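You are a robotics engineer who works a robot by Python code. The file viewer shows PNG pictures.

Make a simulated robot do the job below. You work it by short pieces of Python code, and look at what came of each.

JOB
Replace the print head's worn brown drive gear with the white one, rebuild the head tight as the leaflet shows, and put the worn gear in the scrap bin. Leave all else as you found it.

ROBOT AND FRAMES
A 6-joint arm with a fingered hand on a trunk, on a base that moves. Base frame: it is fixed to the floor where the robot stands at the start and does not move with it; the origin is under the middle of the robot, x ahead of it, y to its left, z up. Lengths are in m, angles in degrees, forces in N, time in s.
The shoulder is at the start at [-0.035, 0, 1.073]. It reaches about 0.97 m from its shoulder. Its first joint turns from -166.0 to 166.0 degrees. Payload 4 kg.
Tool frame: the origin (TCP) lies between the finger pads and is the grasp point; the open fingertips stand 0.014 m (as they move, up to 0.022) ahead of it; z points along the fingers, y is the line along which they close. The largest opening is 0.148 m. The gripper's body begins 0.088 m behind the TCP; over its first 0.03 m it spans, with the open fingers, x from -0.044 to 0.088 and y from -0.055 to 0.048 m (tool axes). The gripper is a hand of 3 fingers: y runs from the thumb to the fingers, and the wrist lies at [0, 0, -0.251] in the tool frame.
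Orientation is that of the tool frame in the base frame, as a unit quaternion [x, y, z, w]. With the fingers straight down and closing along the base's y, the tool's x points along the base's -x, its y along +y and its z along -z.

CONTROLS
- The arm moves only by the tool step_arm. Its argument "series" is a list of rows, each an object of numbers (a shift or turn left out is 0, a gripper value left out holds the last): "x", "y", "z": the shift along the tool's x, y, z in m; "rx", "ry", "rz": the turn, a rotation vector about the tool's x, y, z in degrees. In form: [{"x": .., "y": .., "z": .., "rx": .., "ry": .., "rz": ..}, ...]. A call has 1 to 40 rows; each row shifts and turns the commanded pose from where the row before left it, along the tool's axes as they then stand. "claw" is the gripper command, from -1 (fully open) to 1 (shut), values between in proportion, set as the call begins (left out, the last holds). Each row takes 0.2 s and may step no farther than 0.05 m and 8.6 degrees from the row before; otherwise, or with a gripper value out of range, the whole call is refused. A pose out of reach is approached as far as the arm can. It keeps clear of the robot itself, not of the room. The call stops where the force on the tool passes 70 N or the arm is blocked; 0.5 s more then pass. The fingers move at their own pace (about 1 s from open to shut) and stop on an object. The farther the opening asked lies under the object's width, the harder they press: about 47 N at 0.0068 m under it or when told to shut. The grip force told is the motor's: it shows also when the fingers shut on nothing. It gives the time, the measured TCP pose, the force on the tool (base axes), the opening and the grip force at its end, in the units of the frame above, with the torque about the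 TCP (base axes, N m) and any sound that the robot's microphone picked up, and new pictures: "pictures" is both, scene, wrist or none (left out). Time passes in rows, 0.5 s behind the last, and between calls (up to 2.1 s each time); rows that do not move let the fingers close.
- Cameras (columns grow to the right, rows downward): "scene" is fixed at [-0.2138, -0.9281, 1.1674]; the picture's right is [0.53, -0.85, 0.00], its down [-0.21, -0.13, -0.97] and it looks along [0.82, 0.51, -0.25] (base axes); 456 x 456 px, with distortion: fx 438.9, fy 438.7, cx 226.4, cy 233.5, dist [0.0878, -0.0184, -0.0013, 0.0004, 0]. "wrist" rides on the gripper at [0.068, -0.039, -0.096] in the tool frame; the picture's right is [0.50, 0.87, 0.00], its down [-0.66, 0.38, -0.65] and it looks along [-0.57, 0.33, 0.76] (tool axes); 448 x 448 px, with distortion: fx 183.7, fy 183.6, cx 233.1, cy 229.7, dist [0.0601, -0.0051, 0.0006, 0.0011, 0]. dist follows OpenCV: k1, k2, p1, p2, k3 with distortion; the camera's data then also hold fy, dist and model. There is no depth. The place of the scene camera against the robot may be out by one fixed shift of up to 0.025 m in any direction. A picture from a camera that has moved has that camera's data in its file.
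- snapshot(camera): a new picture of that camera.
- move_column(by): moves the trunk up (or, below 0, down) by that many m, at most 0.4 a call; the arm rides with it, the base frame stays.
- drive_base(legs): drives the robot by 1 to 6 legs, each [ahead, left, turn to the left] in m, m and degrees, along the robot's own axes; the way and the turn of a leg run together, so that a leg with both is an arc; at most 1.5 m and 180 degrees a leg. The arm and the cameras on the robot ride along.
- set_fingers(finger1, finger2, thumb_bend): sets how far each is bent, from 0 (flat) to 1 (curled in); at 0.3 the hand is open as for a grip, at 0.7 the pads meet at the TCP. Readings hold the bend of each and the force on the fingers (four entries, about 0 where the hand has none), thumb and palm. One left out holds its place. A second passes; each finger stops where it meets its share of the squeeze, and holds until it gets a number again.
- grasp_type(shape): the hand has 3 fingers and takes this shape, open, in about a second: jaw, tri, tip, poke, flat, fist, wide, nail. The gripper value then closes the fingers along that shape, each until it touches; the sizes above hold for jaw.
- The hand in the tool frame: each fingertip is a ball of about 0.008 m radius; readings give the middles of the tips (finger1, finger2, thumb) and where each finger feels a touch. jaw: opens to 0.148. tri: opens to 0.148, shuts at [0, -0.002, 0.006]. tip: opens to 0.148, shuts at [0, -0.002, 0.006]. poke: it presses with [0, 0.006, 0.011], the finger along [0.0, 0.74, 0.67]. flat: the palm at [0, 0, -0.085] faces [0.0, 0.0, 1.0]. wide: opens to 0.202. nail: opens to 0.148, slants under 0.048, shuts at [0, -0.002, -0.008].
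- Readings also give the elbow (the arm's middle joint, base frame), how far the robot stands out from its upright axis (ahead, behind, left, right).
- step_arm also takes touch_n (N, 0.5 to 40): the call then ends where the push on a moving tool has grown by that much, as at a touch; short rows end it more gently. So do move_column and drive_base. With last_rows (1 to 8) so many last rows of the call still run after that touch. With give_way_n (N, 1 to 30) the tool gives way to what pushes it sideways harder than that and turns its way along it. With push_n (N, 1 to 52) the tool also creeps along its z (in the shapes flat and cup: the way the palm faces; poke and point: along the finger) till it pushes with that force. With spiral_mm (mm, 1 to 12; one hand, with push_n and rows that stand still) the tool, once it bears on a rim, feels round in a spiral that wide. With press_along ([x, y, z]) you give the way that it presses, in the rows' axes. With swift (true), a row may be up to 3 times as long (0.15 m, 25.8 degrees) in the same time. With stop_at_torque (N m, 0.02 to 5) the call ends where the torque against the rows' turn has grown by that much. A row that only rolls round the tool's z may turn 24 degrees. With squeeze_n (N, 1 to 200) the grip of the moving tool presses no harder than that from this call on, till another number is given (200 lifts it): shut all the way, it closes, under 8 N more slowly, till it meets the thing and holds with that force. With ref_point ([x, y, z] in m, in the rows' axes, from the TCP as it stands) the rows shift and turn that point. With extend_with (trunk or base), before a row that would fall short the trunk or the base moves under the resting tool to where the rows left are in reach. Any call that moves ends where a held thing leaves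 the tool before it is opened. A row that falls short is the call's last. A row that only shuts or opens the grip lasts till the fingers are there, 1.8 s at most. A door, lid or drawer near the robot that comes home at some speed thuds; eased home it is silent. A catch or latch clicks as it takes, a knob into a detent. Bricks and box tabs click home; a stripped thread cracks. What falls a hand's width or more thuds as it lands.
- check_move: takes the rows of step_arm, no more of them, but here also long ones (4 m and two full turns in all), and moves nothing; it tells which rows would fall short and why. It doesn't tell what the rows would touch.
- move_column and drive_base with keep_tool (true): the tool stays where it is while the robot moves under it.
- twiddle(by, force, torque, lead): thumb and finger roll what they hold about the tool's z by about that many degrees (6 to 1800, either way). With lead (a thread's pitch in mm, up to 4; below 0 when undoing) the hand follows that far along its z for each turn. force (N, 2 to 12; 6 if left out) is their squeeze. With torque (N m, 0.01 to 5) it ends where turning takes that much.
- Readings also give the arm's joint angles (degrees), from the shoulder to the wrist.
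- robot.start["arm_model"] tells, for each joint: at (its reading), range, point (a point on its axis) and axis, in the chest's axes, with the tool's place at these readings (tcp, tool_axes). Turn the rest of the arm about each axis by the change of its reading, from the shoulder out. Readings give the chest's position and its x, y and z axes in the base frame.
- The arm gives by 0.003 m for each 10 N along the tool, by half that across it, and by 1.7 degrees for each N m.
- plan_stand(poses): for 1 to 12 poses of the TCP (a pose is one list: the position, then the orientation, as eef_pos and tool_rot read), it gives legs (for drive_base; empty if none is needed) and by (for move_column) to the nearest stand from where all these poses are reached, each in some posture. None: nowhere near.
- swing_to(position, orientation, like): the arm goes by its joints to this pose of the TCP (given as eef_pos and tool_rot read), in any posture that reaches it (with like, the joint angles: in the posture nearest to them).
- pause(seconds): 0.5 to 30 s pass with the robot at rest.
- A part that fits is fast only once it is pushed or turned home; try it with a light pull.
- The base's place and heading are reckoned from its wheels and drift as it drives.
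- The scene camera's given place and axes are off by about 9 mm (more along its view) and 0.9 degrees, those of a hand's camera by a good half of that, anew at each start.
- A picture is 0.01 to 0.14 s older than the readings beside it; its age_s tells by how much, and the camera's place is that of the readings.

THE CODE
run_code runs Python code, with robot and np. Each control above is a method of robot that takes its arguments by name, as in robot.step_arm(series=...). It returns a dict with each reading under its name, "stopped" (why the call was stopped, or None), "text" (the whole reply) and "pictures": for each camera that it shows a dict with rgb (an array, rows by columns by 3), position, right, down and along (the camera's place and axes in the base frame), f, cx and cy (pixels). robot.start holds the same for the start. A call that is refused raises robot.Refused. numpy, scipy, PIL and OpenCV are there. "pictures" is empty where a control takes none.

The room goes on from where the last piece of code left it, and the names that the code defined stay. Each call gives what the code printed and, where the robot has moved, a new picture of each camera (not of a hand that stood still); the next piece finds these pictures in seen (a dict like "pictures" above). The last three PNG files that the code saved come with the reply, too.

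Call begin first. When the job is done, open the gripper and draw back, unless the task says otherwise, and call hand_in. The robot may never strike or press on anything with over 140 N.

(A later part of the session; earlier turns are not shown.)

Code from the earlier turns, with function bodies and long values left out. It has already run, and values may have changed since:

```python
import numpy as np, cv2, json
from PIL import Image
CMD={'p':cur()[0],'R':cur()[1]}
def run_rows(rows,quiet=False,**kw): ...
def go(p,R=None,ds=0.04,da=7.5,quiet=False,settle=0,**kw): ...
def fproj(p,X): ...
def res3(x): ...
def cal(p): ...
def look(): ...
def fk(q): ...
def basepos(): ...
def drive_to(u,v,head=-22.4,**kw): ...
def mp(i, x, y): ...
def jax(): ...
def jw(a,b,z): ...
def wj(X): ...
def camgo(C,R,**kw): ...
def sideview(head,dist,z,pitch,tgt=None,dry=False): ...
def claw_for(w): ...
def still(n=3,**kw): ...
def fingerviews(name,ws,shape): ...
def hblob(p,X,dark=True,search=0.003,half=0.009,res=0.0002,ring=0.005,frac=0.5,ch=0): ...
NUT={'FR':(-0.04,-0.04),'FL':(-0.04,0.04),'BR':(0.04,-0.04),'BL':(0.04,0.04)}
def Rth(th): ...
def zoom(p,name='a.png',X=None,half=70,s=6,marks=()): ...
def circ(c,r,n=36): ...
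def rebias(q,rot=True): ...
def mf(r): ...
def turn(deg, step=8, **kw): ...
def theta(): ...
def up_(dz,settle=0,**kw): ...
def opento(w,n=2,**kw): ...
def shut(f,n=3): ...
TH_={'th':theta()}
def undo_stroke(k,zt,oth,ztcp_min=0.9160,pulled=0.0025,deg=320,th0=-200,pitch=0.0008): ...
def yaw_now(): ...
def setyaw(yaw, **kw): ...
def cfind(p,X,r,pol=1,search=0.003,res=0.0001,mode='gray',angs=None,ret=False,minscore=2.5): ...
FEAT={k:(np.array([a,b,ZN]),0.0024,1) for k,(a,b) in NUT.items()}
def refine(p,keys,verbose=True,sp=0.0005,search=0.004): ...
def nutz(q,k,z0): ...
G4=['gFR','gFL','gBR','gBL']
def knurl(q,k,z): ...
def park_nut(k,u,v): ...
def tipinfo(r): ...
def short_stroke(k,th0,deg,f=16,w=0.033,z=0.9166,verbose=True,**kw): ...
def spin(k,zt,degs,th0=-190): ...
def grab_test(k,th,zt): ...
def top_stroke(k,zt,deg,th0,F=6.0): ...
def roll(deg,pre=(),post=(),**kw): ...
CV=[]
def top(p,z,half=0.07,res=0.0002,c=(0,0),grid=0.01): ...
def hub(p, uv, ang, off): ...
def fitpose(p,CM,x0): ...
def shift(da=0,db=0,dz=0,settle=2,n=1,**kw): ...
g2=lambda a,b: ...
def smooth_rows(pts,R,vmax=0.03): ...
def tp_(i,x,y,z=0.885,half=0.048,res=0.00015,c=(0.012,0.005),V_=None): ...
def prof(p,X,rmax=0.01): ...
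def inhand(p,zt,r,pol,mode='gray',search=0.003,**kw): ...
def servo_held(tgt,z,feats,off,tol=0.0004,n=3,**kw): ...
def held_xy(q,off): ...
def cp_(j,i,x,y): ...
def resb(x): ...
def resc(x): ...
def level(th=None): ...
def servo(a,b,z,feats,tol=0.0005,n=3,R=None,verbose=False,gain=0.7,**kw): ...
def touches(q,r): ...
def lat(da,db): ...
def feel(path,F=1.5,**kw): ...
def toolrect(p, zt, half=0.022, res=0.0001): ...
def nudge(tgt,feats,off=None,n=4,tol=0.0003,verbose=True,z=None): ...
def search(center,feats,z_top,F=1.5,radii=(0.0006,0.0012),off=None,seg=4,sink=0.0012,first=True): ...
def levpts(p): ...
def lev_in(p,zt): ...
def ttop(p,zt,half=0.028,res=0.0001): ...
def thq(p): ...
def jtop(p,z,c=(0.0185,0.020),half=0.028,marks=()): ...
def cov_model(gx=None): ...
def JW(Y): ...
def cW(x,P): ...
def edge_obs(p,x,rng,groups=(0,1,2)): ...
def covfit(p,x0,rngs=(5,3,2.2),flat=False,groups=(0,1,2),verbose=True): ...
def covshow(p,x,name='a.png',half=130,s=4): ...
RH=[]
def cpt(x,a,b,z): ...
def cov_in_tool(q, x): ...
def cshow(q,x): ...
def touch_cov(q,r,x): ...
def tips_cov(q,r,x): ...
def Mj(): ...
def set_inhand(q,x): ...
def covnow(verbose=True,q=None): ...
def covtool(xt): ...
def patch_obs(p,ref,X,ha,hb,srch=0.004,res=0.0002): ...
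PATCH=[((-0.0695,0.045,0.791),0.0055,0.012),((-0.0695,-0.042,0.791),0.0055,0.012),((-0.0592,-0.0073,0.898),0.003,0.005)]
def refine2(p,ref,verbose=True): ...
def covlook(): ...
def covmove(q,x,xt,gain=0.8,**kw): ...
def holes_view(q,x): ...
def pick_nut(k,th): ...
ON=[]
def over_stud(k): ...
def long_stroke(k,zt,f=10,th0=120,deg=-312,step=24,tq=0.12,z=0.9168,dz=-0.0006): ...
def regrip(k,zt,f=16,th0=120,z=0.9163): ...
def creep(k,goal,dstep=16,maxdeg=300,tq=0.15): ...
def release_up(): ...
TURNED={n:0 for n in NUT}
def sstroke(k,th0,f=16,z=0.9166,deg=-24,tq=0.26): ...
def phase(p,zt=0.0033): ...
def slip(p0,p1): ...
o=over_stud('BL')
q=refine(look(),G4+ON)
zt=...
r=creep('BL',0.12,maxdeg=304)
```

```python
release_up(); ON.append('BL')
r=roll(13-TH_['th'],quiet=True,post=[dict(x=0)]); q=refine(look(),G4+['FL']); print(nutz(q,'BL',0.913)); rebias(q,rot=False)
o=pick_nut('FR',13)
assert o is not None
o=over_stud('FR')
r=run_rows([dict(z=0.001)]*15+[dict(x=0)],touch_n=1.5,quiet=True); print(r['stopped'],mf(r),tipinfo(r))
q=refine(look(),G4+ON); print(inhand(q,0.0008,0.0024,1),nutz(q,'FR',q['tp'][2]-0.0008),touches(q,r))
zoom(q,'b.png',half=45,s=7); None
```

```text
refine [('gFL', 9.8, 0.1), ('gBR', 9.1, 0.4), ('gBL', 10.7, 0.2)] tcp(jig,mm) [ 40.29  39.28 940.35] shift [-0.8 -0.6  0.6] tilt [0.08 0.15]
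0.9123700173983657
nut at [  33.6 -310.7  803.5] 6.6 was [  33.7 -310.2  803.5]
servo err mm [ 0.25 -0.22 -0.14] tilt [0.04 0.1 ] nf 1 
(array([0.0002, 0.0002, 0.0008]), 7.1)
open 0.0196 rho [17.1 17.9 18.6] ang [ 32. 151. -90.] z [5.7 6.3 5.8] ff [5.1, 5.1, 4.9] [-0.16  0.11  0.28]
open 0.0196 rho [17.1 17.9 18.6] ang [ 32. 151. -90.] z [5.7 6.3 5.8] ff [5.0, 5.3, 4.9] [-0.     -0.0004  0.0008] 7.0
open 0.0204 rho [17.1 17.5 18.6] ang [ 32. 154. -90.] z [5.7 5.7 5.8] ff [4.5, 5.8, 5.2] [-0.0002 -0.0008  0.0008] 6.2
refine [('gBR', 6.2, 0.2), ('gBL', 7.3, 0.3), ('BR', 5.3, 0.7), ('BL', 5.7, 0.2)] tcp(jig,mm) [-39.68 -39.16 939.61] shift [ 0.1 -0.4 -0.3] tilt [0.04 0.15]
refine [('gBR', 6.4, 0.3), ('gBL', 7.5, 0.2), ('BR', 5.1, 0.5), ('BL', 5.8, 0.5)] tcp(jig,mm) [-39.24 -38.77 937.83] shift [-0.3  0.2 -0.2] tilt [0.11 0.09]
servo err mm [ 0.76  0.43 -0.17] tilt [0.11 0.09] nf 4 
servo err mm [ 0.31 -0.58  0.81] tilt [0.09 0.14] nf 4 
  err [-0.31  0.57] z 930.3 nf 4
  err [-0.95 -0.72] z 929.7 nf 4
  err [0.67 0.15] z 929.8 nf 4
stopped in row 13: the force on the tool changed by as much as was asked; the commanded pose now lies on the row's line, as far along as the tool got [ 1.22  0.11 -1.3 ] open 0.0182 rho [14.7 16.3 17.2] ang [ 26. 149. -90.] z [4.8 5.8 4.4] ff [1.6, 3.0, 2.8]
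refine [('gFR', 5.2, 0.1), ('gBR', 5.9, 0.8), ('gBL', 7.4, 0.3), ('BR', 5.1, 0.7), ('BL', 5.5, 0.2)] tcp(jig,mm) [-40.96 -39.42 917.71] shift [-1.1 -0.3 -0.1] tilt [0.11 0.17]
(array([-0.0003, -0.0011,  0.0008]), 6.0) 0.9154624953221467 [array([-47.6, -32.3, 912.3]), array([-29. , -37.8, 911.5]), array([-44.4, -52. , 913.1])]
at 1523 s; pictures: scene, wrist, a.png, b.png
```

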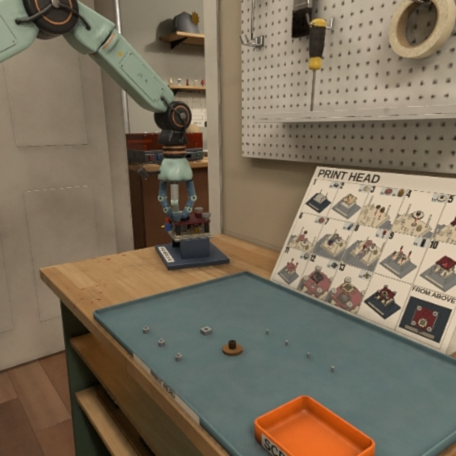

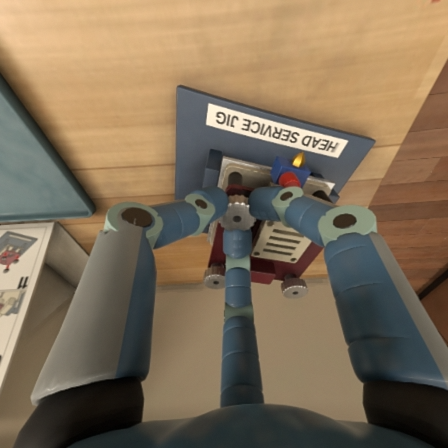

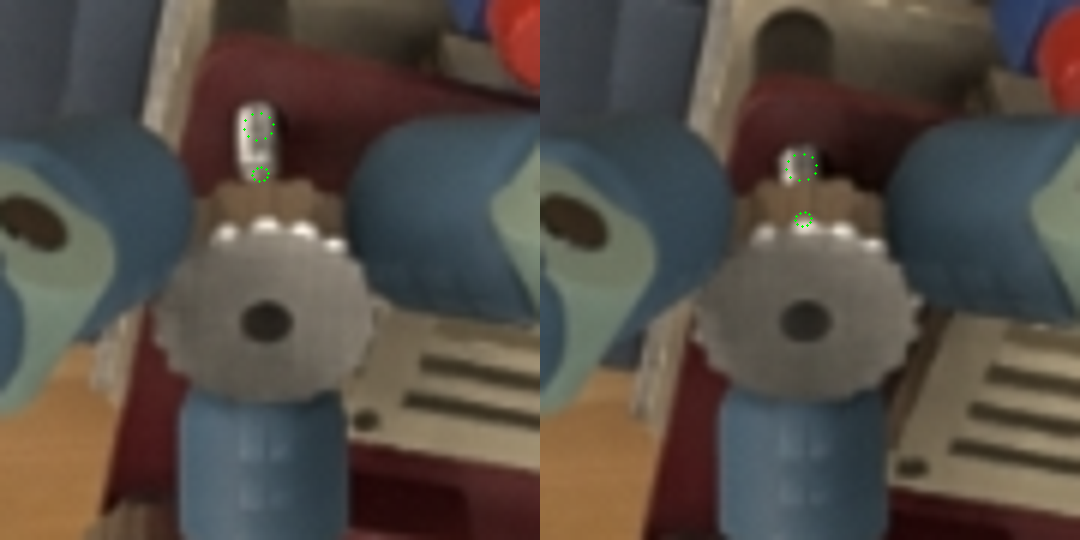

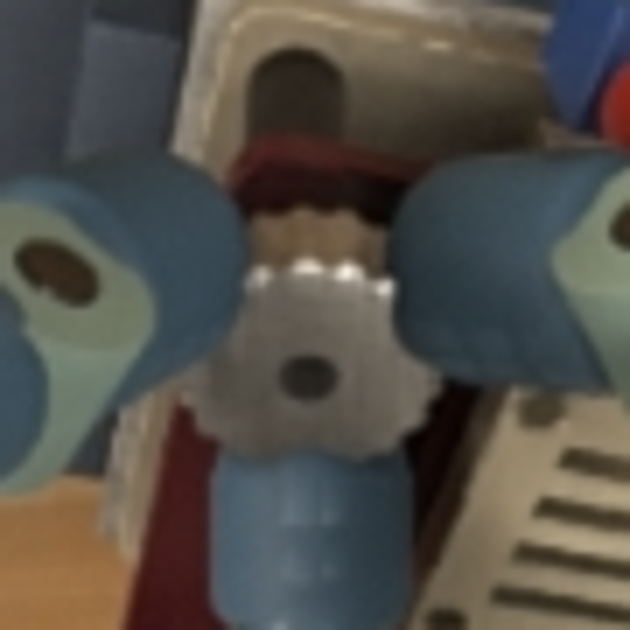

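```python
k='FR'; oth=G4+ON
r=turn(-12,dz=-0.0005,quiet=True,settle=1); TURNED[k]=-12; print(mf(r),r['wrist_torque'])
r=run_rows([dict(x=0)]*2+[dict(z=-0.011)],claw=claw_for(0.033),quiet=True); r=go(CMD['p'],Rth(25),da=8.4,quiet=True); TH_['th']=25
for i in range(3): short_stroke(k,25,-24,f=8,z=0.917,dz=-0.0005)
q=refine(look(),oth); print(nutz(q,k,0.916))
q,z=spin('FR',0.9158,[-312,-312],th0=120)
zoom(q,'a.png',half=45,s=7); None
```

```text
[ 1.66  0.35 -0.6 ] [-0.03, 0.0, 0.01]
FR -36 | pre open 0.0332 rho [24.  24.  24.2] ang [ 29. 149. -91.] z [5.1 7.1 5.9] ff [0.0, 0.3, 0.0] [ 0.17 -0.51  0.5 ] 
    T 0.0 F [-0.1, -1.3, 0.0] open 0.0209 rho [18.6 17.4 18. ] ang [ 32. 151. -88.] z [5.  5.3 6.6] ff [4.8, 4.4, 6.0] None
FR -60 | pre open 0.0319 rho [23.8 24.8 24.3] ang [ 30. 152. -90.] z [6.4 6.6 5.8] ff [0.1, 0.0, 0.0] [-0.18 -0.41 -0.2 ] 
    T 0.02 F [-0.3, -0.4, 0.5] open 0.0208 rho [16.7 18.4 18.3] ang [ 27. 147. -89.] z [5.3 4.8 6.7] ff [6.8, 7.0, 7.6] None
FR -84 | pre open 0.0335 rho [23.6 24.1 24.5] ang [ 28. 149. -89.] z [5.3 6.3 5.4] ff [0.0, 0.0, 0.0] [0.04 0.42 0.7 ] 
    T 0.04 F [-0.9, -1.7, 1.3] open 0.0204 rho [17.7 18.4 17. ] ang [ 26. 151. -88.] z [4.6 5.3 6.7] ff [4.3, 5.4, 6.1] None
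refine [('gFR', 6.6, 0.3), ('gFL', 7.9, 0.1), ('gBL', 6.9, 0.5), ('BR', 5.7, 0.3), ('FL', 9.4, 0.3), ('BL', 5.2, 0.2)] tcp(jig,mm) [-40.14 -39.95 926.85] shift [ 0.1 -1.  -0.2] tilt [-0.09  0.02]
0.9157859288872919
servo err mm [-0.05  0.51  0.88] tilt [ 0.02 -0.04] nf 4 
z 0.9158457927598206
FR -396 press [-0.6   1.26  6.27] end [0.65 0.35 5.02] [-0.02, 0.02, 0.01] [2.2, 2.8, 0.0, 0.0, 0.0, 0.0] cmd z 0.928 None
FR -708 press [-1.93  1.52  6.55] end [-0.31 -1.42  5.76] [0.02, 0.03, 0.02] [0.0, 5.4, 0.0, 0.0, 0.0, 0.1] cmd z 0.9274 None
refine [('gFR', 6.3, 0.3), ('gFL', 7.2, 0.3), ('BR', 8.6, 0.4), ('FL', 7.0, 0.1)] tcp(jig,mm) [-40.65 -40.49 933.41] shift [-0.8 -0.4  0.3] tilt [0.06 0.06]
z after 0.91475433651079
at 1564 s; pictures: scene, wrist, a.png
```

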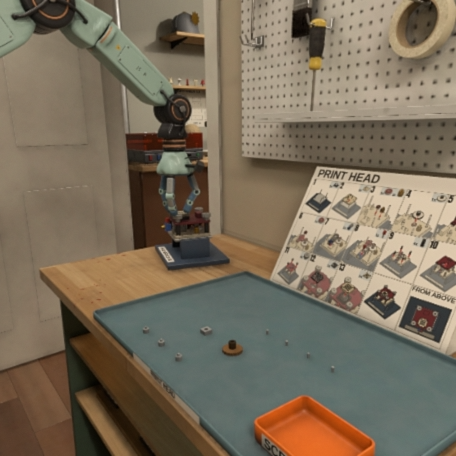

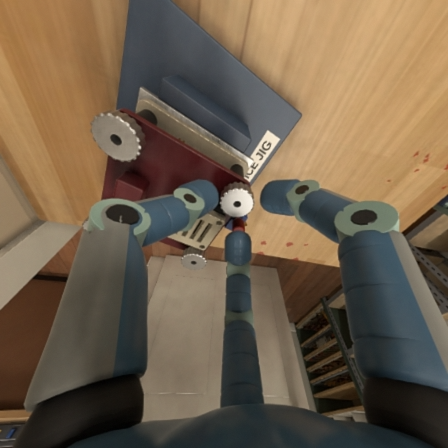

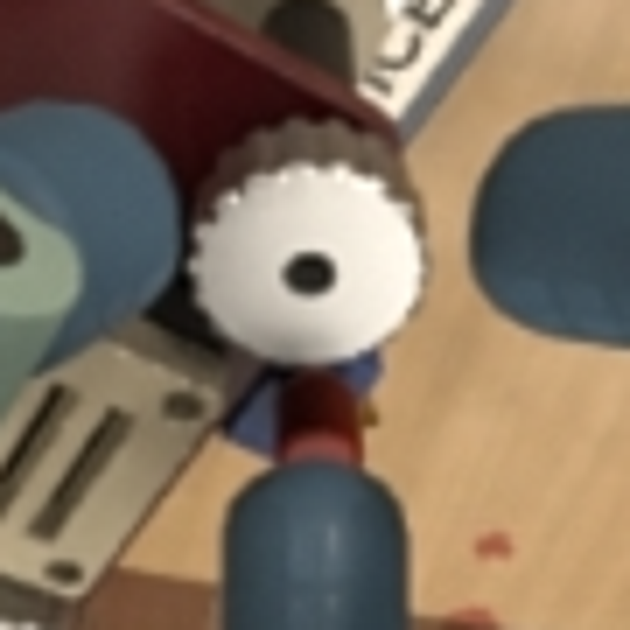

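```python
r=opento(0.009,3)
for zt in (0.9146,0.914,0.9135): top_stroke('FR',zt,-312,120,F=7)
r=go(jw(*NUT['FR'],0.934),CMD['R'],claw=claw_for(0.033),settle=1,quiet=True)
r=roll(25-TH_['th'],quiet=True,post=[dict(x=0)]); q=servo(*NUT['FR'],0.928,oth,n=2); print(nutz(q,'FR',0.9131))
SS=[]
for i in range(5):
    T,p0,p1=sstroke('FR',25); SS.append((p0,p1)); print('   phase',round(phase(p0),1),round(phase(p1),1),'slip',slip(p0,p1))
    if T>=0.13: break
```

```text
FR -1020 press [-1.01 -0.71  5.92] end [ 0.58 -1.53  5.16] [0.01, 0.06, -0.02] [0.5, 4.2, 0.0, 0.0, 0.0, 0.1] cmd z 0.9265 None
FR -1332 press [-0.66  0.94  6.4 ] end [-0.72 -1.22  4.49] [0.04, 0.0, 0.01] [0.2, 4.4, 0.0, 0.0, 0.0, 0.1] cmd z 0.9253 None
FR -1644 press [-0.42 -0.48  6.53] end [-0.6  -2.49  4.6 ] [0.0, 0.04, 0.05] [0.0, 6.0, 0.1, 0.0, 0.0, 0.0] cmd z 0.9254 None
servo err mm [ 0.95 -0.07 -0.13] tilt [ 0.13 -0.12] nf 6 
0.9128850675670777
FR pre [-0.51 -0.17  0.6 ] [0.0, 0.3, 0.1] T0 -0.04 T 0.03 [-0.35  1.31 -0.15] open 0.0202 rho [16.5 17.8 18.3] ang [ 27. 150. -91.] z [5.1 5.3 6. ] ff [14.0, 15.2, 13.8] None
   phase 3.2 2.0 slip 1.2
FR pre [0.56 0.73 0.2 ] [0.1, 0.6, 0.0] T0 0.0 T 0.02 [-0.73 -0.05  0.01] open 0.0200 rho [16.1 17.6 18.6] ang [ 32. 151. -90.] z [6.2 5.4 5.8] ff [14.9, 14.7, 14.5] None
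   phase 5.1 4.7 slip 0.4
FR pre [-0.28  0.02  0.8 ] [0.1, 0.1, 0.1] T0 0.0 T 0.03 [-0.46  0.69  0.04] open 0.0197 rho [16.5 18.2 17.5] ang [ 29. 146. -92.] z [4.5 5.1 6.8] ff [8.3, 11.0, 10.8] None
   phase 8.4 0.9 slip 7.5
FR pre [ 0.14 -0.79  0.4 ] [0.0, 0.3, 0.0] T0 0.01 T 0.03 [-0.03 -1.01  0.28] open 0.0188 rho [17.1 17.7 17.9] ang [ 31. 148. -92.] z [4.6 5.3 5.7] ff [9.0, 12.1, 12.2] None
   phase 5.5 5.6 slip -0.1
FR pre [-0.23  0.59  0.4 ] [0.1, 0.5, 0.1] T0 -0.04 T 0.03 [ 3.36 -0.41 -0.33] open 0.0216 rho [16.5 15.7 18.8] ang [ 34. 144. -89.] z [5.  6.6 5.1] ff [13.9, 14.1, 13.9] None
   phase -8.9 7.0 slip 2.1
at 1629 s; pictures: scene, wrist
```

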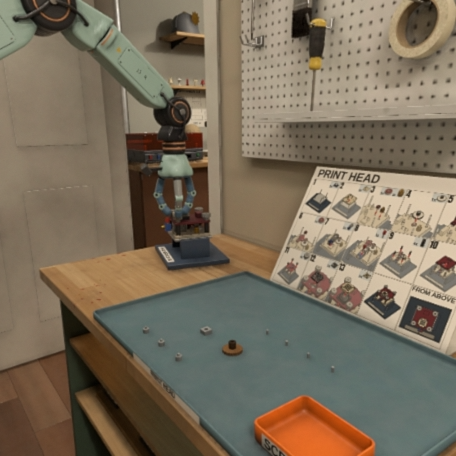

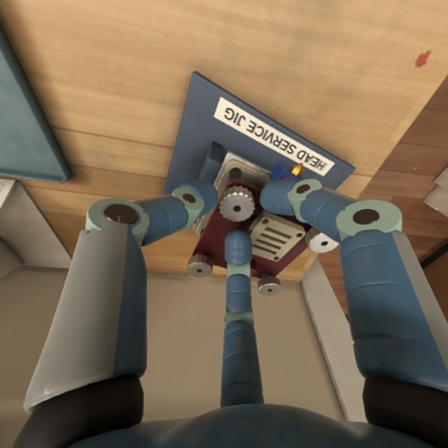

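```python
r=go(CMD['p'],Rth(23),quiet=True); TH_['th']=23
for i in range(9):
    T,p0,p1=sstroke('FR',23); SS.append((p0,p1)); print('   phase',round(phase(p0),1),round(phase(p1),1),'slip',slip(p0,p1))
    if T>=0.13: break
q=refine(look(),oth); print(nutz(q,'FR',0.913))
```

```text
FR pre [ 0.27 -0.17  0.3 ] [0.0, 0.0, 0.0] T0 -0.01 T 0.04 [-1.1  -1.1   0.38] open 0.0192 rho [17.1 17.6 17.3] ang [ 26. 150. -91.] z [5.1 5.2 6.1] ff [12.2, 14.5, 16.1] None
   phase 8.5 6.4 slip 2.1
FR pre [-0.32  0.38 -0.3 ] [0.1, 0.0, 0.0] T0 0.01 T 0.08 [ 2.61 -2.97  0.03] open 0.0190 rho [17.4 15.6 17.7] ang [ 31. 147. -92.] z [6.5 5.5 6.2] ff [14.5, 12.6, 17.4] None
   phase -7.9 4.8 slip 5.3
FR pre [-0.12  0.29  0.  ] [0.1, 0.0, 0.1] T0 -0.05 T 0.05 [-0.92 -0.49 -0.05] open 0.0180 rho [14.4 18.  18. ] ang [ 31. 148. -92.] z [5.2 6.3 5.9] ff [12.2, 15.2, 17.8] None
   phase 8.6 4.1 slip 4.5
FR pre [ 0.28 -0.02  0.2 ] [0.0, 0.0, 0.0] T0 -0.02 T 0.13 [-0.53 -3.19  0.04] open 0.0198 rho [17.4 17.9 16.6] ang [ 25. 149. -91.] z [5.3 5.5 6.3] ff [14.9, 14.1, 16.2] None
   phase 8.6 3.6 slip 5.0
refine [('gFR', 6.4, 0.3), ('gFL', 7.4, 0.3), ('gBL', 7.2, 0.4), ('BR', 5.6, 0.3), ('FL', 8.0, 0.5), ('BL', 5.3, 0.3)] tcp(jig,mm) [-40.29 -39.94 927.83] shift [-0.6 -0.6 -0. ] tilt [-0.03  0.2 ]
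0.9129366522579674
at 1657 s; pictures: scene, wrist
```

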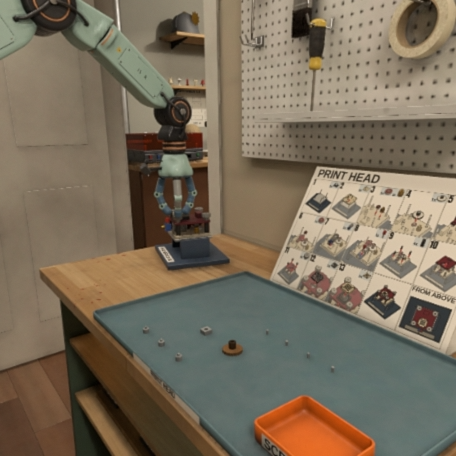

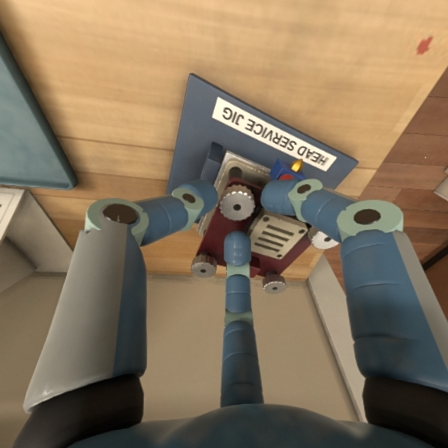

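```python
ON.append('FR')
def sstroke2(k,th0,f=18,z=0.9164,deg=-24,tq=0.28):
    a,b=NUT[k]; oth=G4+[n for n in ON if n!=k]
    q=refine(look(),oth,verbose=False); rebias(q,rot=False)
    r=go(jw(a,b,z),CMD['R'],quiet=True,settle=1); ff0=[r['finger forces'][i] for i in (0,1,4)]
    r=shut(f,5); p0=look()
    r=turn(deg,step=6,quiet=True,settle=2,stop_at_torque=tq); st=r['stopped']; TH_['th']=th0+deg; p1=look(); Ts=[r['wrist_torque'][2]]
    for i in range(2): r=still(1,quiet=True); Ts.append(r['wrist_torque'][2])
    print(k,ff0,'T',Ts,'mean',round(np.mean(Ts),3),mf(r),tipinfo(r),st,'| phase',round(phase(p0),1),round(phase(p1),1),'slip',slip(p0,p1))
    r=run_rows([dict(x=0)]*2+[dict(z=-0.011)],claw=claw_for(0.033),quiet=True); r=go(CMD['p'],Rth(th0),da=8.4,quiet=True,settle=1); TH_['th']=th0
    return float(np.mean(Ts)),st
for i in range(6):
    T,st=sstroke2('FR',23)
    if T>=0.21 or st: break
```

```text
FR [0.0, 0.1, 0.1] T [0.09, 0.09, 0.11] mean 0.097 [-0.85  2.89  0.65] open 0.0195 rho [16.1 16.8 17.6] ang [ 31. 146. -93.] z [5.1 5.5 5.7] ff [15.3, 20.5, 17.7] None | phase 7.9 -4.9 slip 12.8
FR [0.0, 0.0, 0.0] T [0.1, 0.1, 0.1] mean 0.1 [-2.73  2.44 -0.01] open 0.0203 rho [14.9 18.8 17.5] ang [ 32. 143. -90.] z [4.9 5.5 5. ] ff [14.3, 18.6, 17.7] None | phase 2.8 -1.2 slip 4.0
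FR [0.0, 0.0, 0.0] T [0.14, 0.14, 0.14] mean 0.14 [ 2.11 -1.56 -0.7 ] open 0.0202 rho [16.3 17.1 17.1] ang [ 27. 153. -89.] z [5.3 6.  4.7] ff [17.4, 17.3, 16.5] None | phase 7.2 -1.5 slip 8.7
FR [0.1, 0.1, 0.0] T [0.18, 0.15, 0.15] mean 0.16 [-2.42  1.53  0.19] open 0.0202 rho [14.5 17.4 17.2] ang [ 28. 148. -91.] z [5.3 5.3 4.9] ff [13.9, 20.6, 18.6] None | phase 3.3 5.9 slip -2.6
FR [0.0, 0.0, 0.0] T [0.14, 0.16, 0.14] mean 0.147 [-2.73  4.23 -0.79] open 0.0208 rho [15.1 16.8 17.8] ang [ 32. 148. -90.] z [5.3 6.5 5.7] ff [14.6, 19.2, 17.5] None | phase -3.5 -6.7 slip 3.2
FR [0.1, 0.0, 0.0] T [0.09, 0.13, 0.14] mean 0.12 [-1.24  3.32  0.45] open 0.0211 rho [15.1 18.5 17. ] ang [ 30. 142. -89.] z [4.8 5.1 4.9] ff [14.7, 18.4, 15.8] None | phase -0.1 -3.7 slip 3.5
at 1704 s; pictures: scene, wrist
```

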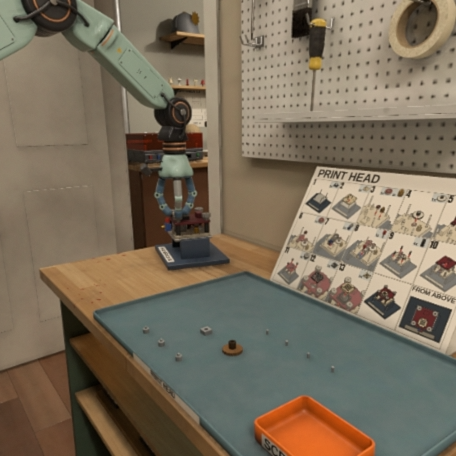

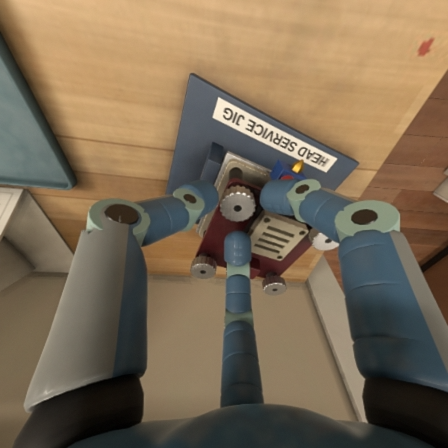

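```python
def goto_nut(k,th):
    r=go(CMD['p']*[1,1,0]+[0,0,0.936],CMD['R'],quiet=True,claw=claw_for(0.033))
    r=roll(th-TH_['th'],quiet=True); oth=G4+[n for n in ON if n!=k]
    q=servo(*NUT[k],0.936,oth,n=1); q=servo(*NUT[k],0.9275,oth,n=2); return q
def fine(k,n,goal,d=8,ph=None,tq=0.2):
    PH=[]; p=look(); ph0=phase(p); lag=0; PH.append(p)
    for i in range(n):
        r=turn(-d,step=8,quiet=True,settle=2); TH_['th']-=d; p=look(); PH.append(p); ph=phase(p); Ts=[r['wrist_torque'][2]]
        r=still(1,quiet=True); Ts.append(r['wrist_torque'][2])
        if ph is not None and ph0 is not None: lag+=(ph0-ph+5)%18-5
        ph0=ph
        print('  ',(i+1)*d,'lag',round(lag,1),'T',Ts,mf(r),tipinfo(r))
        if np.mean(Ts)>=goal: break
    return PH
q=goto_nut('BL',120); print(nutz(q,'BL',0.913))
a,b=NUT['BL']; r=go(jw(a,b,0.9162),CMD['R'],quiet=True,settle=2); r=shut(20,5); print(tipinfo(r),mf(r),r['wrist_torque'])
PH=fine('BL',12,0.22)
def strip(PH,name='a.png'):
    ims=[toolrect(p,0.0033,half=0.015,res=0.00013) for p in PH]
    while len(ims)%5: ims.append(ims[0]*0)
    Image.fromarray(np.vstack([np.hstack(ims[i:i+5]) for i in range(0,len(ims),5)])).save(name)
strip(PH)
```

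```text
servo err mm [-1.86 -0.03  0.98] tilt [-0.05 -0.13] nf 5 
servo err mm [ 0.43  0.14 -0.25] tilt [ 0.03 -0.07] nf 5 
0.9128791195975745
open 0.0179 rho [14.8 16.6 14.9] ang [ 30. 147. -91.] z [4.8 4.8 5.4] ff [17.8, 17.4, 19.4] [ 0.81 -0.77  1.59] [0.01, 0.02, -0.04]
   8 lag 9.2 T [0.07, 0.08] [ 0.09 -0.94 -0.22] open 0.0180 rho [16.  16.8 14.9] ang [ 26. 143. -91.] z [5.8 4.7 5.4] ff [19.0, 18.6, 19.5]
   16 lag 12.4 T [0.18, 0.16] [ 2.65 -1.76 -0.06] open 0.0176 rho [15.3 17.5 14.1] ang [ 26. 168. -88.] z [6.  4.6 5.3] ff [21.2, 19.2, 16.5]
   24 lag 14.6 T [0.13, 0.13] [ 5.38 -0.9  -0.24] open 0.0175 rho [16.3 15.8 14.1] ang [ 22. 155. -88.] z [6.3 4.9 5.3] ff [22.8, 19.4, 16.1]
   32 lag 17.1 T [0.2, 0.23] [ 5.57 -1.72 -0.1 ] open 0.0166 rho [17.  16.8 14.1] ang [ 17. 153. -88.] z [5.6 5.6 5.3] ff [23.9, 19.8, 15.0]
   40 lag 15.9 T [0.16, 0.16] [ 3.2  -4.6   0.29] open 0.0174 rho [17.5 16.8 14.1] ang [ 18. 153. -88.] z [5.7 5.6 5.3] ff [25.1, 20.0, 13.8]
   48 lag 11.4 T [0.23, 0.16] [ 3.81 -4.21  0.41] open 0.0174 rho [17.5 16.8 14.1] ang [ 18. 153. -88.] z [5.7 5.6 5.3] ff [24.4, 20.4, 13.1]
   56 lag 13.4 T [0.22, 0.22] [ 3.8  -4.32  0.01] open 0.0170 rho [17.5 16.9 14.1] ang [ 18. 148. -88.] z [5.7 5.3 5.3] ff [24.3, 20.5, 12.9]
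at 1719 s; pictures: scene, wrist, a.png
```

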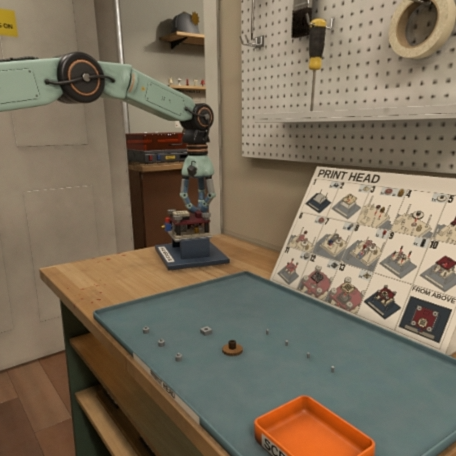

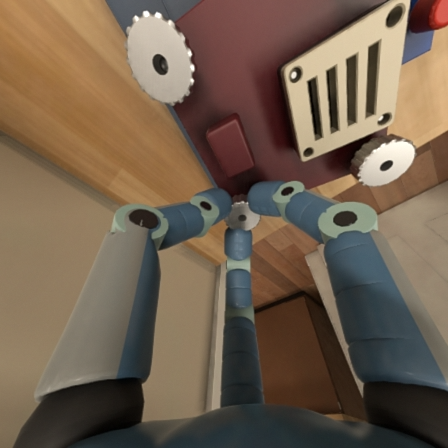

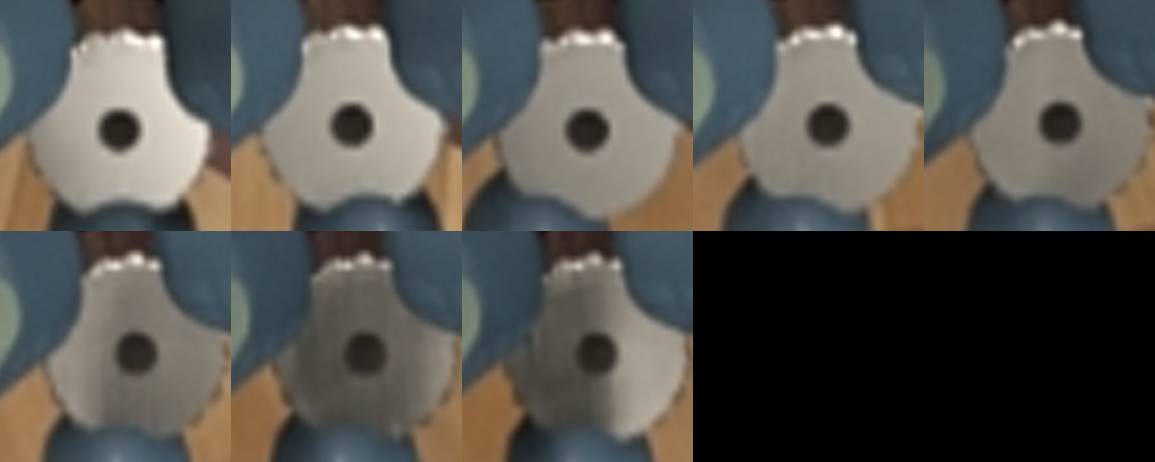

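```python
PH=fine('BL',2,0.25)
release_up()
q=goto_nut('BR',120); print(nutz(q,'BR',0.913))
a,b=NUT['BR']; r=go(jw(a,b,0.9162),CMD['R'],quiet=True,settle=2); r=shut(20,5); print(tipinfo(r),mf(r),r['wrist_torque'])
PH2=fine('BR',10,0.23)
strip(PH+PH2)
```

```text
8 lag 1.0 T [0.24, 0.26] [ 2.4  -5.87 -0.04] open 0.0168 rho [16.5 18.2 14.1] ang [ 18. 150. -88.] z [5.4 5.  5.3] ff [24.9, 19.9, 13.3]
servo err mm [ 0.67 -0.04 -0.78] tilt [ 0.18 -0.05] nf 6 
servo err mm [-0.27  0.07  0.84] tilt [ 0.17 -0.13] nf 6 
0.9128773722218346
open 0.0224 rho [17.  17.  17.5] ang [ 31. 149. -90.] z [5.2 5.1 4.8] ff [12.5, 12.9, 13.6] [ 0.36 -0.89  0.59] [0.0, -0.02, -0.04]
   8 lag 8.6 T [0.04, 0.12] [-1.26 -1.47 -0.04] open 0.0225 rho [16.2 17.3 17.3] ang [ 25. 144. -90.] z [5.2 4.8 5. ] ff [17.3, 17.1, 16.6]
   16 lag 8.6 T [0.11, 0.11] [-3.74 -1.69 -0.22] open 0.0216 rho [14.8 15.3 15. ] ang [ 28. 151. -89.] z [4.5 4.8 4.1] ff [15.4, 17.9, 14.9]
   24 lag 8.8 T [0.16, 0.17] [-3.29 -1.65  0.29] open 0.0216 rho [14.8 15.3 15. ] ang [ 28. 151. -89.] z [4.5 4.8 4.1] ff [15.6, 17.8, 15.8]
   32 lag 9.4 T [0.16, 0.16] [-4.1  -1.65  0.38] open 0.0215 rho [14.8 14.9 15. ] ang [ 28. 149. -89.] z [4.5 3.8 4.1] ff [15.5, 17.6, 15.9]
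   40 lag 9.2 T [0.19, 0.17] [-2.8  -0.31 -0.46] open 0.0209 rho [14.8 14.8 15. ] ang [ 28. 153. -89.] z [4.5 3.1 4.1] ff [14.7, 18.6, 15.9]
   48 lag 8.6 T [0.16, 0.17] [-3.06 -0.57  0.33] open 0.0209 rho [14.8 14.8 15. ] ang [ 28. 153. -89.] z [4.5 3.1 4.1] ff [14.8, 18.6, 16.1]
   56 lag 8.6 T [0.02, -0.01] [ -2.49 -11.01   3.79] open 0.0164 rho [13.4 13.3  7.7] ang [  43. -127.  -94.] z [ 5.3 -2.2  0.8] ff [15.5, 18.7, 22.9]
   64 lag 8.6 T [0.13, 0.12] [-1.47 -8.62  4.95] open 0.0162 rho [13.8 13.3  9.1] ang [  35. -127.  -89.] z [ 5.1 -2.2  2.1] ff [19.8, 16.8, 0.0]
   72 lag 11.6 T [0.12, 0.13] [-1.22 -8.28  6.57] open 0.0161 rho [13.4 11.9  9.1] ang [  23. -127.  -89.] z [ 4.9 -1.5  2.1] ff [17.8, 0.1, 0.0]
   80 lag 7.1 T [0.07, 0.16] [ -2.33 -10.19   5.87] open 0.0161 rho [14.8 11.9  9.1] ang [  20. -127.  -89.] z [ 5.3 -1.5  2.1] ff [16.9, 0.0, 0.1]
at 1743 s; pictures: scene, wrist, a.png
```

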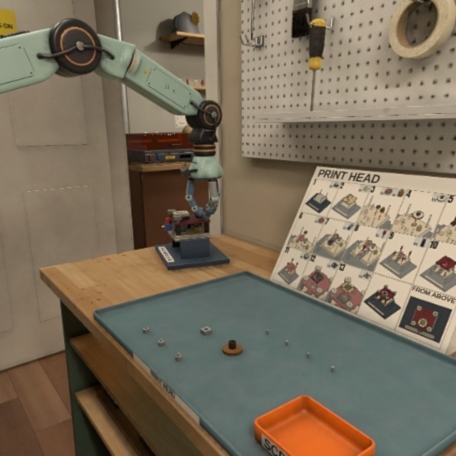

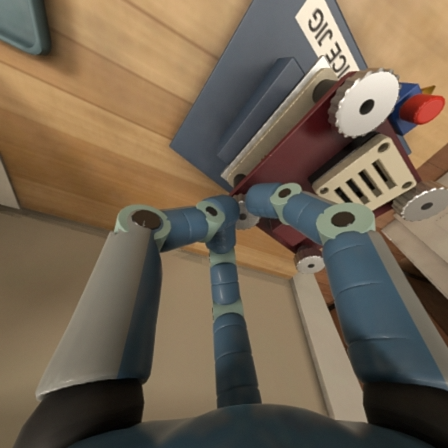

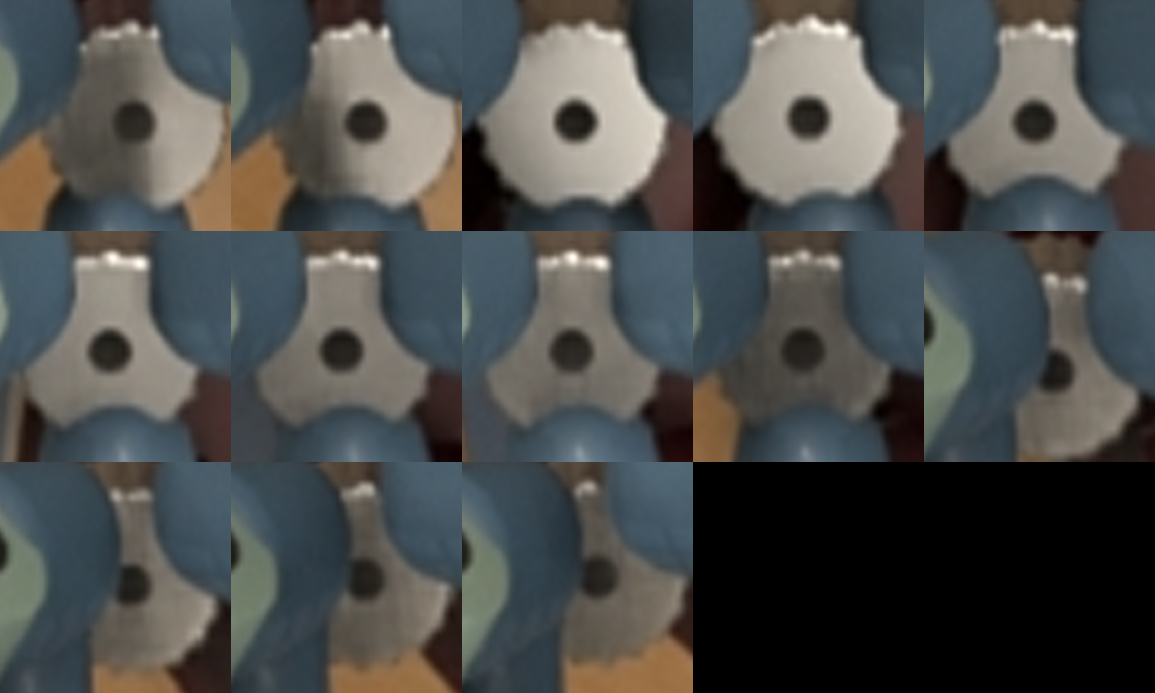

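```python
r=run_rows([dict(x=0)]*4,claw=claw_for(0.033),quiet=True); print(tipinfo(r),mf(r))
r=run_rows([dict(z=-0.004)]*3+[dict(x=0)]*2,quiet=True); print(tipinfo(r),mf(r))
r=roll(60-TH_['th'],quiet=True,post=[dict(x=0)]*2)
q=refine(look(),G4+ON); rebias(q,rot=False); print(nutz(q,'BR',0.913))
for X,ha,hb in PATCH[:2]:
    Y,sc=patch_obs(q,RH[0],X,ha,hb); print(None if Y is None else ((wj(Y)-X)*1000).round(2),round(sc,2))
```

```text
open 0.0335 rho [23.5 25.5 25. ] ang [ 30. 150. -90.] z [5.7 6.1 5.4] ff [0.1, 0.0, 0.0] [-1.37 -2.05  2.26]
open 0.0333 rho [23.5 24.  25. ] ang [ 30. 149. -90.] z [5.7 5.6 5.4] ff [0.0, 0.1, 0.1] [0.16 0.16 0.46]
refine [('gFR', 9.3, 0.6), ('BR', 7.1, 0.2), ('BL', 6.5, 0.1), ('FR', 12.0, 0.1)] tcp(jig,mm) [ 40.87 -39.79 928.19] shift [-0.3 -0.5  0.5] tilt [ 0.1  -0.02]
0.9129362420504072
[-1.05  3.29  0.  ] 0.02
[-1.72  1.55  0.  ] 0.59
at 1747 s; pictures: scene, wrist
```

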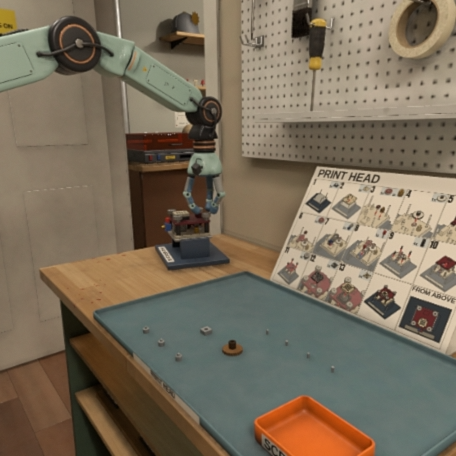

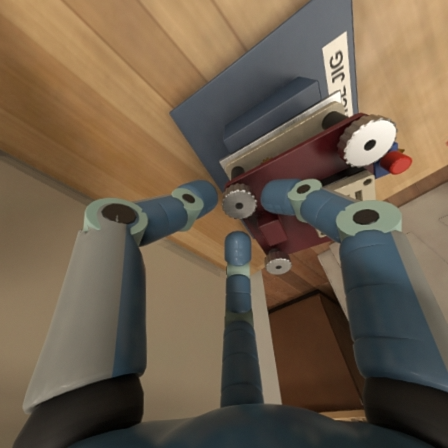

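```python
def fine(k,n,goal,d=8):
    PH=[]; p=look(); ph0=phase(p); lag=0; PH.append(p)
    for i in range(n):
        r=turn(-d,step=8,quiet=True,settle=2); TH_['th']-=d; p=look(); PH.append(p); ph=phase(p); Ts=[r['wrist_torque'][2]]
        for j in range(2): r=still(1,quiet=True); Ts.append(r['wrist_torque'][2])
        if ph is not None and ph0 is not None: lag+=(ph0-ph+5)%18-5
        ph0=ph
        print('  ',(i+1)*d,'lag',round(lag,1),'T',Ts,mf(r),tipinfo(r))
        T_=np.array(r['fingertips'])
        if np.mean(Ts)>=goal or T_[:,2].min()<0.003 or np.linalg.norm(mf(r))>8: break
    return PH
a,b=NUT['BR']; r=go(jw(a,b,0.9143),CMD['R'],quiet=True,settle=2,touch_n=3); print(r['stopped'],mf(r))
q=refine(look(),G4+['BL','FR','FL']); e=wj(q['tp'])-[a,b,0.9143]
if np.linalg.norm(e)>0.0007: r=shift(*(-0.7*e),settle=1)
r=shut(20,5); print(tipinfo(r),mf(r),r['wrist_torque'])
PH2=fine('BR',6,0.235); strip(PH2)
```

```text
None [-0.23  0.01 -0.48]
refine [('gFR', 9.1, 0.6), ('gBL', 8.4, 0.1), ('BL', 6.5, 0.5), ('FR', 11.9, 0.2)] tcp(jig,mm) [ 39.59 -40.24 914.39] shift [ 0.3 -0.5  0.3] tilt [ 0.14 -0.05]
open 0.0210 rho [16.3 17.8 16.7] ang [ 28. 155. -89.] z [4.9 5.8 4.8] ff [11.9, 12.4, 12.1] [0.1  0.13 0.27] [0.06, 0.03, 0.01]
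   8 lag 8.4 T [0.17, 0.19, 0.16] [ 3.26 -1.21  0.15] open 0.0210 rho [17.2 17.2 16.7] ang [ 26. 148. -89.] z [4.6 6.  4.8] ff [18.6, 17.4, 17.8]
   16 lag 11.3 T [0.18, 0.12, 0.12] [ 3.68  2.41 -0.03] open 0.0210 rho [16.5 15.3 17.5] ang [ 45. 150. -91.] z [5.2 4.6 4.7] ff [18.1, 14.9, 21.7]
   24 lag 17.4 T [0.14, 0.17, 0.14] [4.93 4.65 0.21] open 0.0207 rho [18.  15.  17.9] ang [ 33. 142. -91.] z [5.2 6.1 5.8] ff [19.2, 15.1, 23.4]
   32 lag 26.4 T [0.09, 0.06, 0.08] [ 1.42  4.06 -0.16] open 0.0208 rho [15.4 16.1 17.9] ang [ 26. 145. -91.] z [4.9 5.1 5.8] ff [14.3, 18.4, 21.0]
   40 lag 33.5 T [0.19, 0.22, 0.25] [ 1.7   4.25 -0.04] open 0.0214 rho [15.4 16.3 18.2] ang [ 21. 146. -92.] z [4.8 6.2 5.3] ff [13.7, 20.7, 21.4]
   48 lag 32.6 T [0.24, 0.25, 0.22] [ 1.91  3.88 -0.14] open 0.0220 rho [15.4 16.3 18.2] ang [ 21. 146. -92.] z [4.8 6.2 5.3] ff [14.0, 21.8, 21.3]
at 1760 s; pictures: scene, wrist, a.png
```

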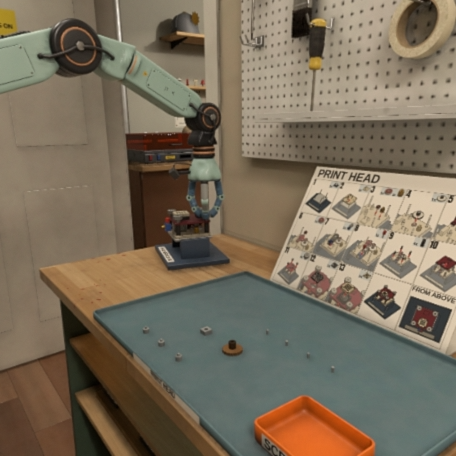

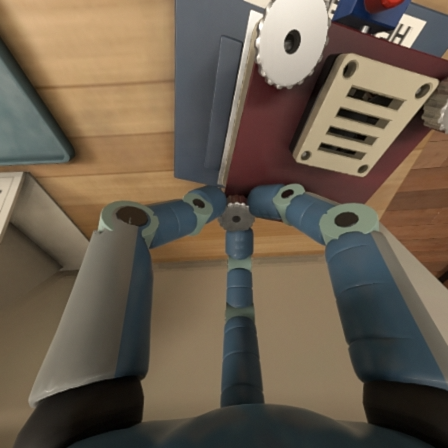

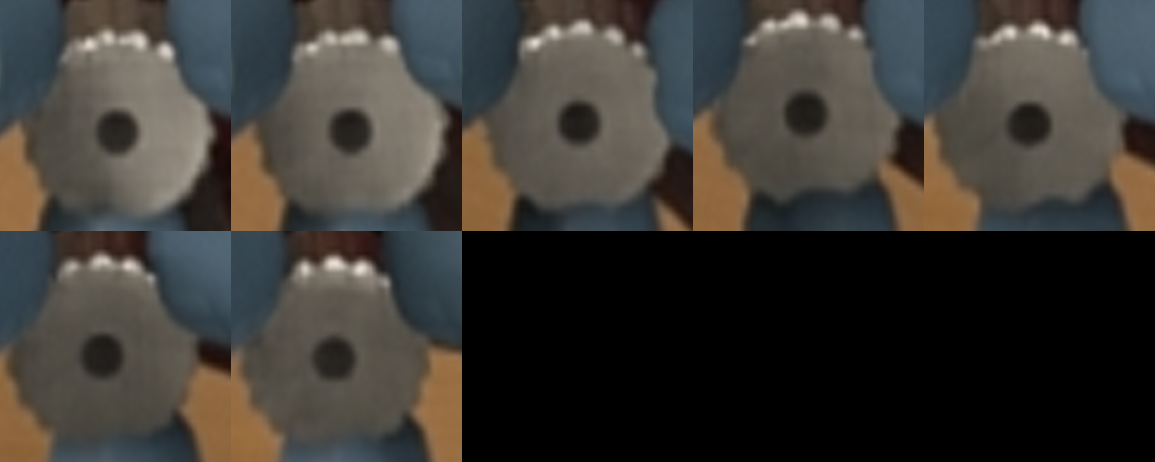

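```python
r=turn(6,quiet=True); TH_['th']+=6
release_up()
def fstroke(k,th0,f=24,z=0.9148,n=5,d=6,goal=0.235):
    a,b=NUT[k]; oth=G4+[m for m in ON if m!=k]
    q=refine(look(),oth,verbose=False); rebias(q,rot=False)
    r=go(jw(a,b,z),CMD['R'],quiet=True,settle=2)
    q=refine(look(),oth,verbose=False); e=wj(q['tp'])-[a,b,z]
    if np.linalg.norm(e)>0.0007: r=shift(*(-0.7*e),settle=1)
    print(k,'e',(e*1000).round(1),'pre',[r['finger forces'][i] for i in (0,1,4)],mf(r))
    r=shut(f,6); print('   ',tipinfo(r),mf(r),r['wrist_torque'])
    PH=fine(k,n,goal,d=d)
    back=min(7,th0-TH_['th']); r=turn(back,quiet=True); TH_['th']+=back
    r=run_rows([dict(x=0)]*3+[dict(z=-0.004),dict(z=-0.009)],claw=claw_for(0.032),quiet=True); r=go(CMD['p'],Rth(th0),da=8.4,quiet=True,settle=1); TH_['th']=th0
    return PH
q=goto_nut('FR',23); print(nutz(q,'FR',0.913))
PH=fstroke('FR',23); strip(PH)
```

```text
servo err mm [ 0.17 -0.39 -0.83] tilt [ 0.02 -0.2 ] nf 5 
servo err mm [-0.2  -0.47  0.13] tilt [ 0.01 -0.18] nf 6 
0.912803624403103
FR e [-0.1 -0.3  1. ] pre [0.1, 0.5, 0.1] [-0.59 -0.23  0.  ]
    open 0.0194 rho [17.3 17.1 17.1] ang [ 28. 152. -91.] z [5.3 5.1 6.1] ff [19.9, 19.2, 21.4] [-0.18 -1.13  0.01] [0.03, 0.0, -0.01]
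   6 lag 4.6 T [0.11, 0.12, 0.15] [ 2.38 -3.93 -0.14] open 0.0195 rho [16.2 16.1 17.1] ang [ 47. 152. -91.] z [4.9 4.3 6.1] ff [20.3, 18.9, 26.0]
   12 lag 9.6 T [0.15, 0.16, 0.15] [ 4.87 -1.54  0.21] open 0.0195 rho [16.  14.8 18.7] ang [ 32. 148. -88.] z [5.4 5.6 6.5] ff [23.9, 17.5, 28.4]
   18 lag 13.7 T [0.18, 0.19, 0.21] [ 6.06 -1.36  0.14] open 0.0198 rho [16.6 14.8 19.3] ang [ 26. 148. -91.] z [6.6 5.6 5.8] ff [24.8, 16.5, 30.6]
   24 lag 13.2 T [0.23, 0.21, 0.23] [ 5.5  -1.21  0.13] open 0.0198 rho [16.6 13.1 19.3] ang [ 26. 148. -91.] z [6.6 4.6 5.8] ff [26.2, 16.0, 29.6]
  >> heard: pop
   30 lag 15.2 T [0.31, 0.22, 0.26] [ 6.95 -3.37  0.02] open 0.0198 rho [16.6 14.4 19.3] ang [ 25. 152. -91.] z [5.4 4.9 5.8] ff [27.5, 15.4, 31.2]
at 1784 s; pictures: scene, wrist, a.png
```

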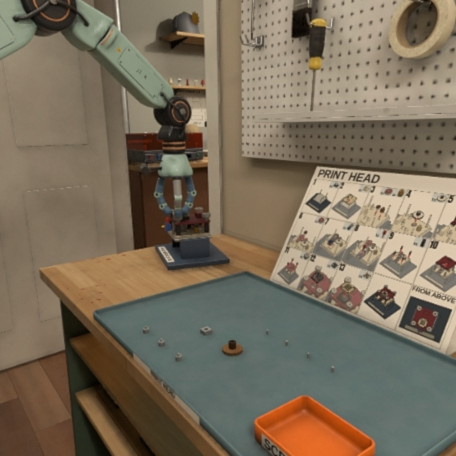

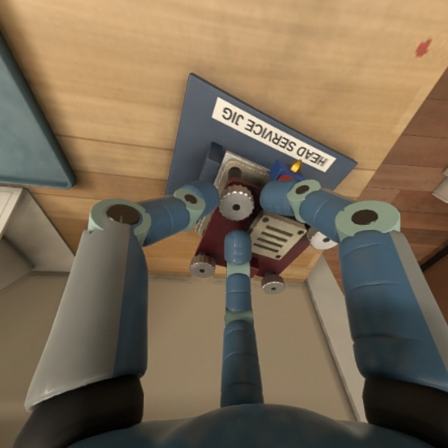

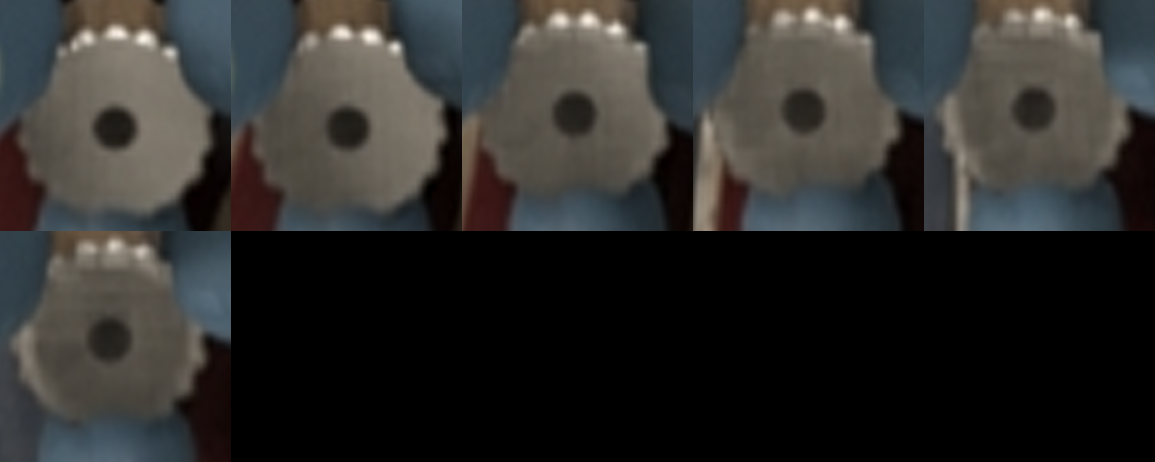

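```python
r=go(CMD['p']*[1,1,0]+[0,0,0.95],CMD['R'],quiet=True,claw=claw_for(0.11))
CVl=list(CV); NV2=[]; ims=[]
for p in CVl:
    th=round(thq(p)); r=roll(th-TH_['th'],quiet=True); w=wj(p['tp'])
    q=servo(*w,list(NUT),n=2); NV2.append(q)
    ims.append(np.vstack([zoom(pp,None,X=jw(-0.025,0,0.9),half=65,s=4) for pp in (p,q)]))
    for pp in (refine(p,list(NUT),verbose=False),q): print([ (None if Y is None else (wj(Y)*1000).round(1)[:2]) for Y in [cfind(pp,jw(*FEAT[k][0]),0.002,1,search=0.003) for k in G4]])
Image.fromarray(np.hstack(ims)).save('a.png')
```

```text
servo err mm [ 1.11 -0.32 -0.65] tilt [0.   0.04] nf 4 
[array([-38.2, -15.9]), array([-38.3,  16. ]), array([ -6.2, -16.2]), array([-6.1, 15.9])]
[array([-37.7, -14.9]), array([-37.6,  17. ]), array([ -5.8, -15. ]), array([-5.8, 17. ])]
servo err mm [ 0.22 -1.37 -0.21] tilt [ 0.07 -0.07] nf 4 
[array([-38.1, -16. ]), array([-38.3,  15.9]), array([ -6.3, -16.1]), array([-5.9, 16. ])]
[array([-37.6, -14.8]), array([-38.1,  17. ]), array([ -5.2, -14.6]), array([-5.4, 17. ])]
servo err mm [0.14 0.06 0.05] tilt [-0.19  0.15] nf 4 
[array([-37.9, -16.1]), array([-38.2,  16. ]), array([ -6.9, -15.8]), array([-6. , 15.9])]
[array([-37.5, -15.1]), array([-37.7,  17.4]), array([ -5.7, -14.4]), array([-5.2, 16.7])]
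at 1794 s; pictures: scene, wrist, a.png
```

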